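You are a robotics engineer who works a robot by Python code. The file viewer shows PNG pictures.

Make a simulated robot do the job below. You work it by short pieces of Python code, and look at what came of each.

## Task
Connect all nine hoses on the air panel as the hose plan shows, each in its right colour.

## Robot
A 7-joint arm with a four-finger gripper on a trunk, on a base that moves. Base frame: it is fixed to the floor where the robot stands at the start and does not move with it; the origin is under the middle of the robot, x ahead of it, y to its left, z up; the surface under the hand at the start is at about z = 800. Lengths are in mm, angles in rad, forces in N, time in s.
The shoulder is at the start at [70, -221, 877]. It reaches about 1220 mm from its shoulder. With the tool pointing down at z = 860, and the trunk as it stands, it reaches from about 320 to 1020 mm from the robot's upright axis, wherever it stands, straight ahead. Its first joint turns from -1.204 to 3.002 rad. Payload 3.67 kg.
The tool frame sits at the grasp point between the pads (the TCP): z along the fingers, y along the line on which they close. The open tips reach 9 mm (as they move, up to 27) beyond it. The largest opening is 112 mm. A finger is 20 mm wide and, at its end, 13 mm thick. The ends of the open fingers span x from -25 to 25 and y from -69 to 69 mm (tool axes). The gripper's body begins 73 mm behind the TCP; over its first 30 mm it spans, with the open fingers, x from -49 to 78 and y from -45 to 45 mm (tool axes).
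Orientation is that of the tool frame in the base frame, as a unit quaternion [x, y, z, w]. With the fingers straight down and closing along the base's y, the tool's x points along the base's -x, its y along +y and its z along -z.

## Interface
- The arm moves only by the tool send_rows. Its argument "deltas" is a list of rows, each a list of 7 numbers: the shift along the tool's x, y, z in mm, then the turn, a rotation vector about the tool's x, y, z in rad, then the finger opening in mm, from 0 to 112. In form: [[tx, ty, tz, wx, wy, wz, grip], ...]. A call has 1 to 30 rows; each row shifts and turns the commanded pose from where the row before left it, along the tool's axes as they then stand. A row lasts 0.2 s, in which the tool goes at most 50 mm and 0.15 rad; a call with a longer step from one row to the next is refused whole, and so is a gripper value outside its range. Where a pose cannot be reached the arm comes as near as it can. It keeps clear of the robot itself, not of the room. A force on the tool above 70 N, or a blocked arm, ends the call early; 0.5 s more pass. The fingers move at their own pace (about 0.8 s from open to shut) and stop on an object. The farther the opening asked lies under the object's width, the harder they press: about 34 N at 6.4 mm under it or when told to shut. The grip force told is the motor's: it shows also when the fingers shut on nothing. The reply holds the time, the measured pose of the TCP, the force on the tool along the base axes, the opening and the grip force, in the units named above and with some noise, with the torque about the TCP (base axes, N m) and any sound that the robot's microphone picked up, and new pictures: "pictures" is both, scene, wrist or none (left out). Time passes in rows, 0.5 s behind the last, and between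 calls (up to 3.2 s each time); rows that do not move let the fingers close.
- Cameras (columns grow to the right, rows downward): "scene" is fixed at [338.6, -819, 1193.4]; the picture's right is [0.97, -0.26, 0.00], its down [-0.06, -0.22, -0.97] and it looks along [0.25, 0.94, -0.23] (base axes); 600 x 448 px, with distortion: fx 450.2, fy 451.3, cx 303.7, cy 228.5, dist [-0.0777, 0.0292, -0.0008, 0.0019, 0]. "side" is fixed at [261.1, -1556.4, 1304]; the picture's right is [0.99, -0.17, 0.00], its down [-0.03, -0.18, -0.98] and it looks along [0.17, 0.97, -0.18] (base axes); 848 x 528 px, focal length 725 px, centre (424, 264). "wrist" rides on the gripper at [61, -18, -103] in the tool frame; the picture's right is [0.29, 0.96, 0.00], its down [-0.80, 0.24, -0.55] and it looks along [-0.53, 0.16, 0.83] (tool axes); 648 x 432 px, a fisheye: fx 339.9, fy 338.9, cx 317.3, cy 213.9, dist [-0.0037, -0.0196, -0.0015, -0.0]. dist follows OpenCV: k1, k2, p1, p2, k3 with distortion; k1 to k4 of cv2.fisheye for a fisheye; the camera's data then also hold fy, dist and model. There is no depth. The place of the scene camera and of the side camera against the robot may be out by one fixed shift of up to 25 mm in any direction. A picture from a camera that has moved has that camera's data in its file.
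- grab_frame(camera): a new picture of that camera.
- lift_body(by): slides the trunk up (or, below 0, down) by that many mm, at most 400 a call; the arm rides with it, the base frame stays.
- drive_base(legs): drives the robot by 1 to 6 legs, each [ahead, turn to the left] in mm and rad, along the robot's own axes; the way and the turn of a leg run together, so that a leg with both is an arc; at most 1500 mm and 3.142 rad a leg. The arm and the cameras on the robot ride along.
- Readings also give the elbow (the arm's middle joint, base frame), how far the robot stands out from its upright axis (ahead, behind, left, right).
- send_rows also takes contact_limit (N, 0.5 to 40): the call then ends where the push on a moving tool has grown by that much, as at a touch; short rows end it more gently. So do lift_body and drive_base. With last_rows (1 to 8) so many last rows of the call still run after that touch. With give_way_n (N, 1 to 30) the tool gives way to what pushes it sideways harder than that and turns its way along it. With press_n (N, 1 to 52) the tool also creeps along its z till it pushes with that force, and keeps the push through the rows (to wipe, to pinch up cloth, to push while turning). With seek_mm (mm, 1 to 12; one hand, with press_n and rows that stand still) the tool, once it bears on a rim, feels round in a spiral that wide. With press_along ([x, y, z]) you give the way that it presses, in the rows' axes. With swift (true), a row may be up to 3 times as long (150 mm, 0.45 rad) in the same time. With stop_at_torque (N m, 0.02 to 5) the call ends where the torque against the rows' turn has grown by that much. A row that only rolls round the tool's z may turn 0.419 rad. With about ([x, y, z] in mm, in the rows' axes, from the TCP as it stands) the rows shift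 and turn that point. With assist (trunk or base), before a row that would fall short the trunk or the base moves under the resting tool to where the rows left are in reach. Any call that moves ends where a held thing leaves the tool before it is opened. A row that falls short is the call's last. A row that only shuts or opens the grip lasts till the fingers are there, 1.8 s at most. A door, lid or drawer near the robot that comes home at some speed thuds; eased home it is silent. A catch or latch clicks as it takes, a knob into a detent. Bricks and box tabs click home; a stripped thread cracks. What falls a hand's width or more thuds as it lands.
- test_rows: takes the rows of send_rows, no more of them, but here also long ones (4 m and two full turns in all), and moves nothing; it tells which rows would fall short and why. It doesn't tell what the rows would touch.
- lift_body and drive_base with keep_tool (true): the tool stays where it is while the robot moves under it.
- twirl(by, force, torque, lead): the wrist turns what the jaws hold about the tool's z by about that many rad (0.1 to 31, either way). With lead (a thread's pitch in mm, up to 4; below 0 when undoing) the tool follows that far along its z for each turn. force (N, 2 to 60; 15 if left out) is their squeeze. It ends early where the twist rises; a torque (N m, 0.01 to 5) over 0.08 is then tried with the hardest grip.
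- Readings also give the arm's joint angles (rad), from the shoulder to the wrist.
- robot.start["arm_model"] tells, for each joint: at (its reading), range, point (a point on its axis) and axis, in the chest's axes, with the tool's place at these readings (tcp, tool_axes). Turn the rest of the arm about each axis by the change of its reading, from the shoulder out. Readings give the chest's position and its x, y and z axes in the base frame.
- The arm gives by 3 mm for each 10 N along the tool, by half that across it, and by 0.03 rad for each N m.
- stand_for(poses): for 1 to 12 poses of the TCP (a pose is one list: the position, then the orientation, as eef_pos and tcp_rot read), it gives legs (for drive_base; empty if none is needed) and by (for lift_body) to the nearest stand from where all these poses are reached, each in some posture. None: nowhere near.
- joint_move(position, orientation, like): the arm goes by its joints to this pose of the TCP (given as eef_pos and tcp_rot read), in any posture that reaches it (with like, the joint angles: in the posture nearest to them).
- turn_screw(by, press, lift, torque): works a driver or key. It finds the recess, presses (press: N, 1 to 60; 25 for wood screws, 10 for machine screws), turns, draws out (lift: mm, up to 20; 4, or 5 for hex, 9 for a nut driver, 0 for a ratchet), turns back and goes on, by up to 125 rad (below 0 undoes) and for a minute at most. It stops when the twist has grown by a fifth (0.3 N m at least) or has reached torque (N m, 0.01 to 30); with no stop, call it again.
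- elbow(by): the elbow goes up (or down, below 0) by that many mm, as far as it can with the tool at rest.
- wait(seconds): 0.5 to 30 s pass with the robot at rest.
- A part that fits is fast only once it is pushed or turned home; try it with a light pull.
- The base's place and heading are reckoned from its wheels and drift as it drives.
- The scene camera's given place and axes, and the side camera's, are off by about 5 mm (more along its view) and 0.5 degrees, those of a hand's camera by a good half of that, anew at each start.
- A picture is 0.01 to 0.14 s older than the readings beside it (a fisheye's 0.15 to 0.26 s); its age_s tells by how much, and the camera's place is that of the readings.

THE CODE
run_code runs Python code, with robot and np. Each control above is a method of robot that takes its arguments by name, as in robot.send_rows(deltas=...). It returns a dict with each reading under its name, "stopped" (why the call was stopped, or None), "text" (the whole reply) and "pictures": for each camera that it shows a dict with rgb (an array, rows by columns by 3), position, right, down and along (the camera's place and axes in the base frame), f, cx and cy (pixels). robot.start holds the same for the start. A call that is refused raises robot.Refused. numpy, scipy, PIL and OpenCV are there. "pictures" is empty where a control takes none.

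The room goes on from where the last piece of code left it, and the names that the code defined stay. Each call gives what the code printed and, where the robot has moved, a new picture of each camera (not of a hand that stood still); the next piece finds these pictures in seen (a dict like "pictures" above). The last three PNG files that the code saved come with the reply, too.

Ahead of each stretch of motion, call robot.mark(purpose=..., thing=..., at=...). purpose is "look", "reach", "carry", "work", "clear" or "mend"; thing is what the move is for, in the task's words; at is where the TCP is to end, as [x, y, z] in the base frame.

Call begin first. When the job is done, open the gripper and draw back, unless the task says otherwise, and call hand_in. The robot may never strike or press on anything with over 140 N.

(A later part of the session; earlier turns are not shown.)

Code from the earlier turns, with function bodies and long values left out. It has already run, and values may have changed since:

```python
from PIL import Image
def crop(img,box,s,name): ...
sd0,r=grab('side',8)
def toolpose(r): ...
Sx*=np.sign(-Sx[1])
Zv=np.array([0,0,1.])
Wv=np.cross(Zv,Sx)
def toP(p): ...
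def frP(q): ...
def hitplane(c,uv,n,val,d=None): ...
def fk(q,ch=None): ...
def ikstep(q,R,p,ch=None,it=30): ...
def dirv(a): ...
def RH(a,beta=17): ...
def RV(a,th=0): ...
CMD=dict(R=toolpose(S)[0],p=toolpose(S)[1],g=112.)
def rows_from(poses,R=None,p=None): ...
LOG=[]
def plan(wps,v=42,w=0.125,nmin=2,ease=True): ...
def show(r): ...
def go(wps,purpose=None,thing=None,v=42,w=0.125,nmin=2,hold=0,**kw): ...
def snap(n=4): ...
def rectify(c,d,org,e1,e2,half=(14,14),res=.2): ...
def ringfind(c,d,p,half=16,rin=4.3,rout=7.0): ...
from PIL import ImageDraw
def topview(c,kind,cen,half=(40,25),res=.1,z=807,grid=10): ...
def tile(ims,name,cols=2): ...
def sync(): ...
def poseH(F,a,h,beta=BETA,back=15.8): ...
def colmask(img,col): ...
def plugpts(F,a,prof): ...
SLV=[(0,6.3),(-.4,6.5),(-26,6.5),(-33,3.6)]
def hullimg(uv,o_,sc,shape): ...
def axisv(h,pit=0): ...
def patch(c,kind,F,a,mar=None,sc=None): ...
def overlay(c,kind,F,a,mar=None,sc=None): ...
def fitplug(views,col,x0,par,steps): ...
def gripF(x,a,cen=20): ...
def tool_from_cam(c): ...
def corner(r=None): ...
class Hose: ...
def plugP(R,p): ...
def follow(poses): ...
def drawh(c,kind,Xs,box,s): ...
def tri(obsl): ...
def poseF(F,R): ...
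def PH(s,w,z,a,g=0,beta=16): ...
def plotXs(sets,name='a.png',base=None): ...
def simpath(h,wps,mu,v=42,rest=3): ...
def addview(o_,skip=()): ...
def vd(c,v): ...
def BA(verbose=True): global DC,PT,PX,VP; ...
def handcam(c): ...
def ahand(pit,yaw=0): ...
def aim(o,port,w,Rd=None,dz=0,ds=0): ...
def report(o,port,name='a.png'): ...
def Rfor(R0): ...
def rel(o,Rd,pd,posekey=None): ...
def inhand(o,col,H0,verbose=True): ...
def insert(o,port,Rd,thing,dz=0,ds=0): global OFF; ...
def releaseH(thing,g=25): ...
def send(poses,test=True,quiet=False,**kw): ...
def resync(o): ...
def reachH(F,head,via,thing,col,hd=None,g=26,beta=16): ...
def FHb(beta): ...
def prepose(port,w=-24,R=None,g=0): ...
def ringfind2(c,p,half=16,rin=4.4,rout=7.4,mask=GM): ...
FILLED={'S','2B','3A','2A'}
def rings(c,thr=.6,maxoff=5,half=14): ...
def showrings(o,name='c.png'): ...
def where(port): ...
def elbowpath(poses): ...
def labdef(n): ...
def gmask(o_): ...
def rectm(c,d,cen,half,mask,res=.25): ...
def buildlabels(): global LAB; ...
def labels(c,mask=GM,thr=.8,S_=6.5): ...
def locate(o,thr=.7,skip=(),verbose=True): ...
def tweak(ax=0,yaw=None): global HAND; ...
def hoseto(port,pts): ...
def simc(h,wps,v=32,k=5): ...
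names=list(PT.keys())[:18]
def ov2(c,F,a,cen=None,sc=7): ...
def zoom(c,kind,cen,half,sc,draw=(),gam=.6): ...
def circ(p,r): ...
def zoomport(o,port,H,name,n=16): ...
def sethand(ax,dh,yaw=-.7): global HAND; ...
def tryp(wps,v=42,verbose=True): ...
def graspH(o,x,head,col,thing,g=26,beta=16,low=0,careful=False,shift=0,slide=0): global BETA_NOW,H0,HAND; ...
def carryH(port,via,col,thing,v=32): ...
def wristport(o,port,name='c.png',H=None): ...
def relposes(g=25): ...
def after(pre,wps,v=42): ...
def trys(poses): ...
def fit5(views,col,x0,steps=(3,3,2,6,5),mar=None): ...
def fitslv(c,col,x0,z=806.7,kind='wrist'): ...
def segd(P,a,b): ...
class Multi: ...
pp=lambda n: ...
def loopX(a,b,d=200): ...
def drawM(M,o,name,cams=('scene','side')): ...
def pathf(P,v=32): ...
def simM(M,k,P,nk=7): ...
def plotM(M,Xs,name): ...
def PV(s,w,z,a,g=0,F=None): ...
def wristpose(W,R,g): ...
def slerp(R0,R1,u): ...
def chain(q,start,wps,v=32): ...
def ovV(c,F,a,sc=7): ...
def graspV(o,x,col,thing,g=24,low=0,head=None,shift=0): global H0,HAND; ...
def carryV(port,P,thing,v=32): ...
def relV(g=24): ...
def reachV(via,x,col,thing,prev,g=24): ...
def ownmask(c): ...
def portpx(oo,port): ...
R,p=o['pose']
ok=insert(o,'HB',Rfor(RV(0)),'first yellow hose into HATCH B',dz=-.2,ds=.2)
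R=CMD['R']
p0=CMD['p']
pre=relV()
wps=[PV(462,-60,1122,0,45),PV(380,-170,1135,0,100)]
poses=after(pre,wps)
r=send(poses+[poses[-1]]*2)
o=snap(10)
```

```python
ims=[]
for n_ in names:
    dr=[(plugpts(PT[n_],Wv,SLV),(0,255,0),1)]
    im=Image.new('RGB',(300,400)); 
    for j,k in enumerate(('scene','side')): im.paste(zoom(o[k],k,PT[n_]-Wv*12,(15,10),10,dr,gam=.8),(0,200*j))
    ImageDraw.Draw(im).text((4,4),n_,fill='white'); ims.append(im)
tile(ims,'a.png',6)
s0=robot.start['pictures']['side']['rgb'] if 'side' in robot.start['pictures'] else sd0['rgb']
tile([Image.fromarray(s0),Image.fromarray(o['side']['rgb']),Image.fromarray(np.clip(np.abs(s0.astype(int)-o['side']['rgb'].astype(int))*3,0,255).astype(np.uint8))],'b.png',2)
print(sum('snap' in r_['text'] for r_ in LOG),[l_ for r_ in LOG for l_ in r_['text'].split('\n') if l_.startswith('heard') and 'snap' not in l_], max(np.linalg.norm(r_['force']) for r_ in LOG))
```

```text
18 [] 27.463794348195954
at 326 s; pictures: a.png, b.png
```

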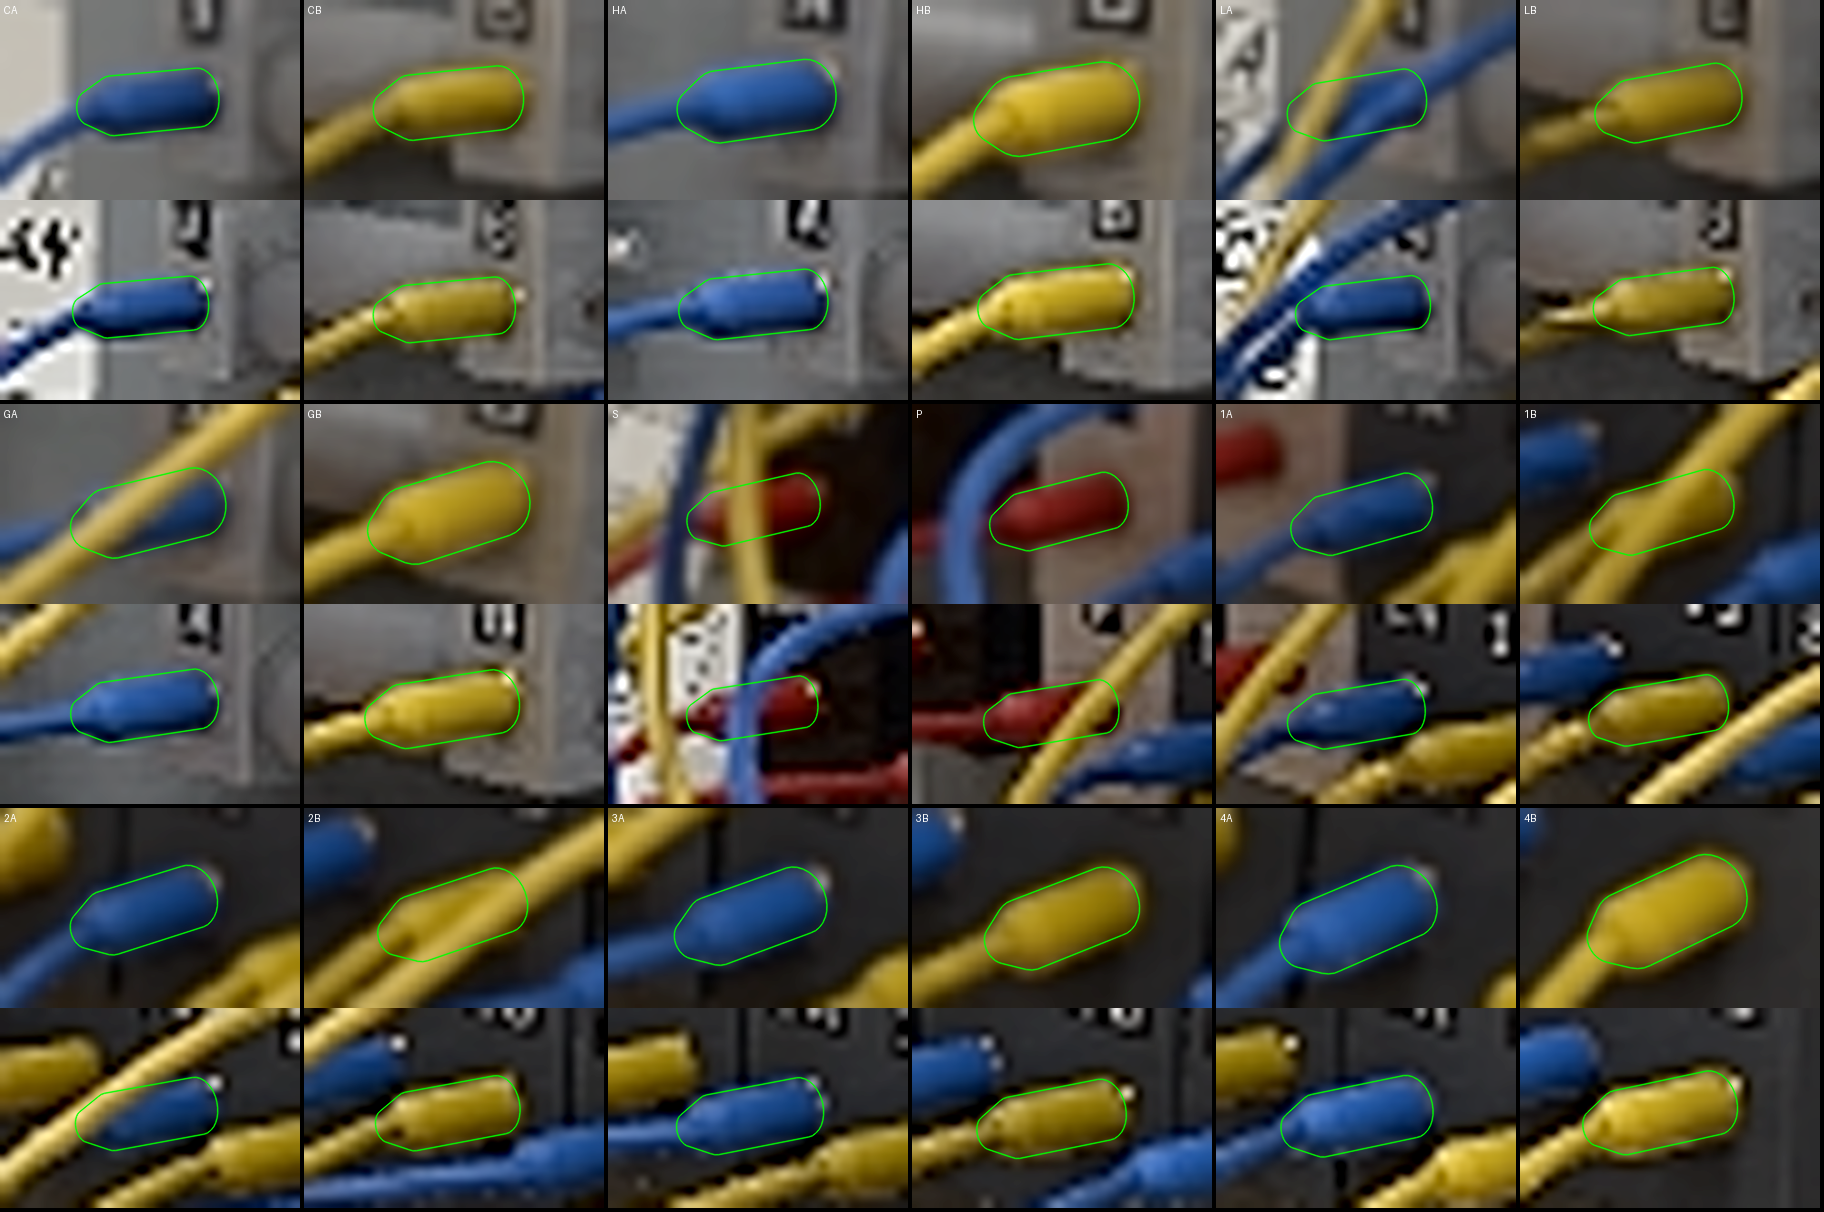

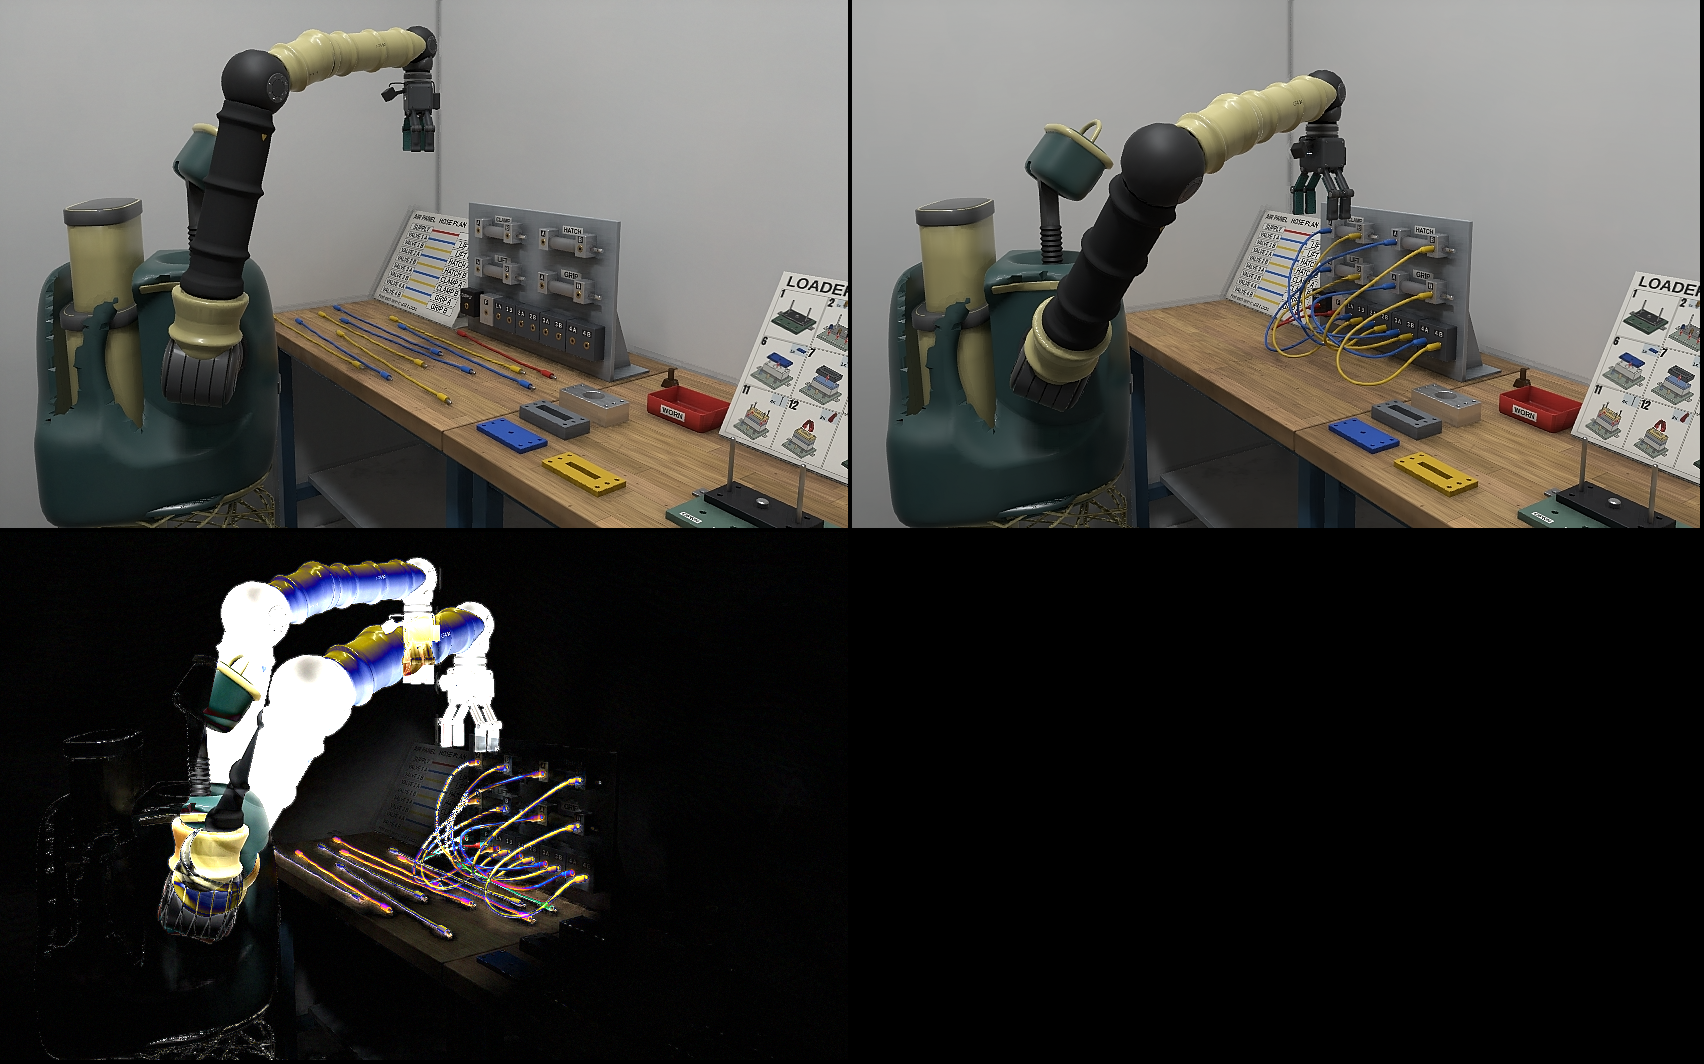

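Request:
hand_in()

```text
Handed in.
```

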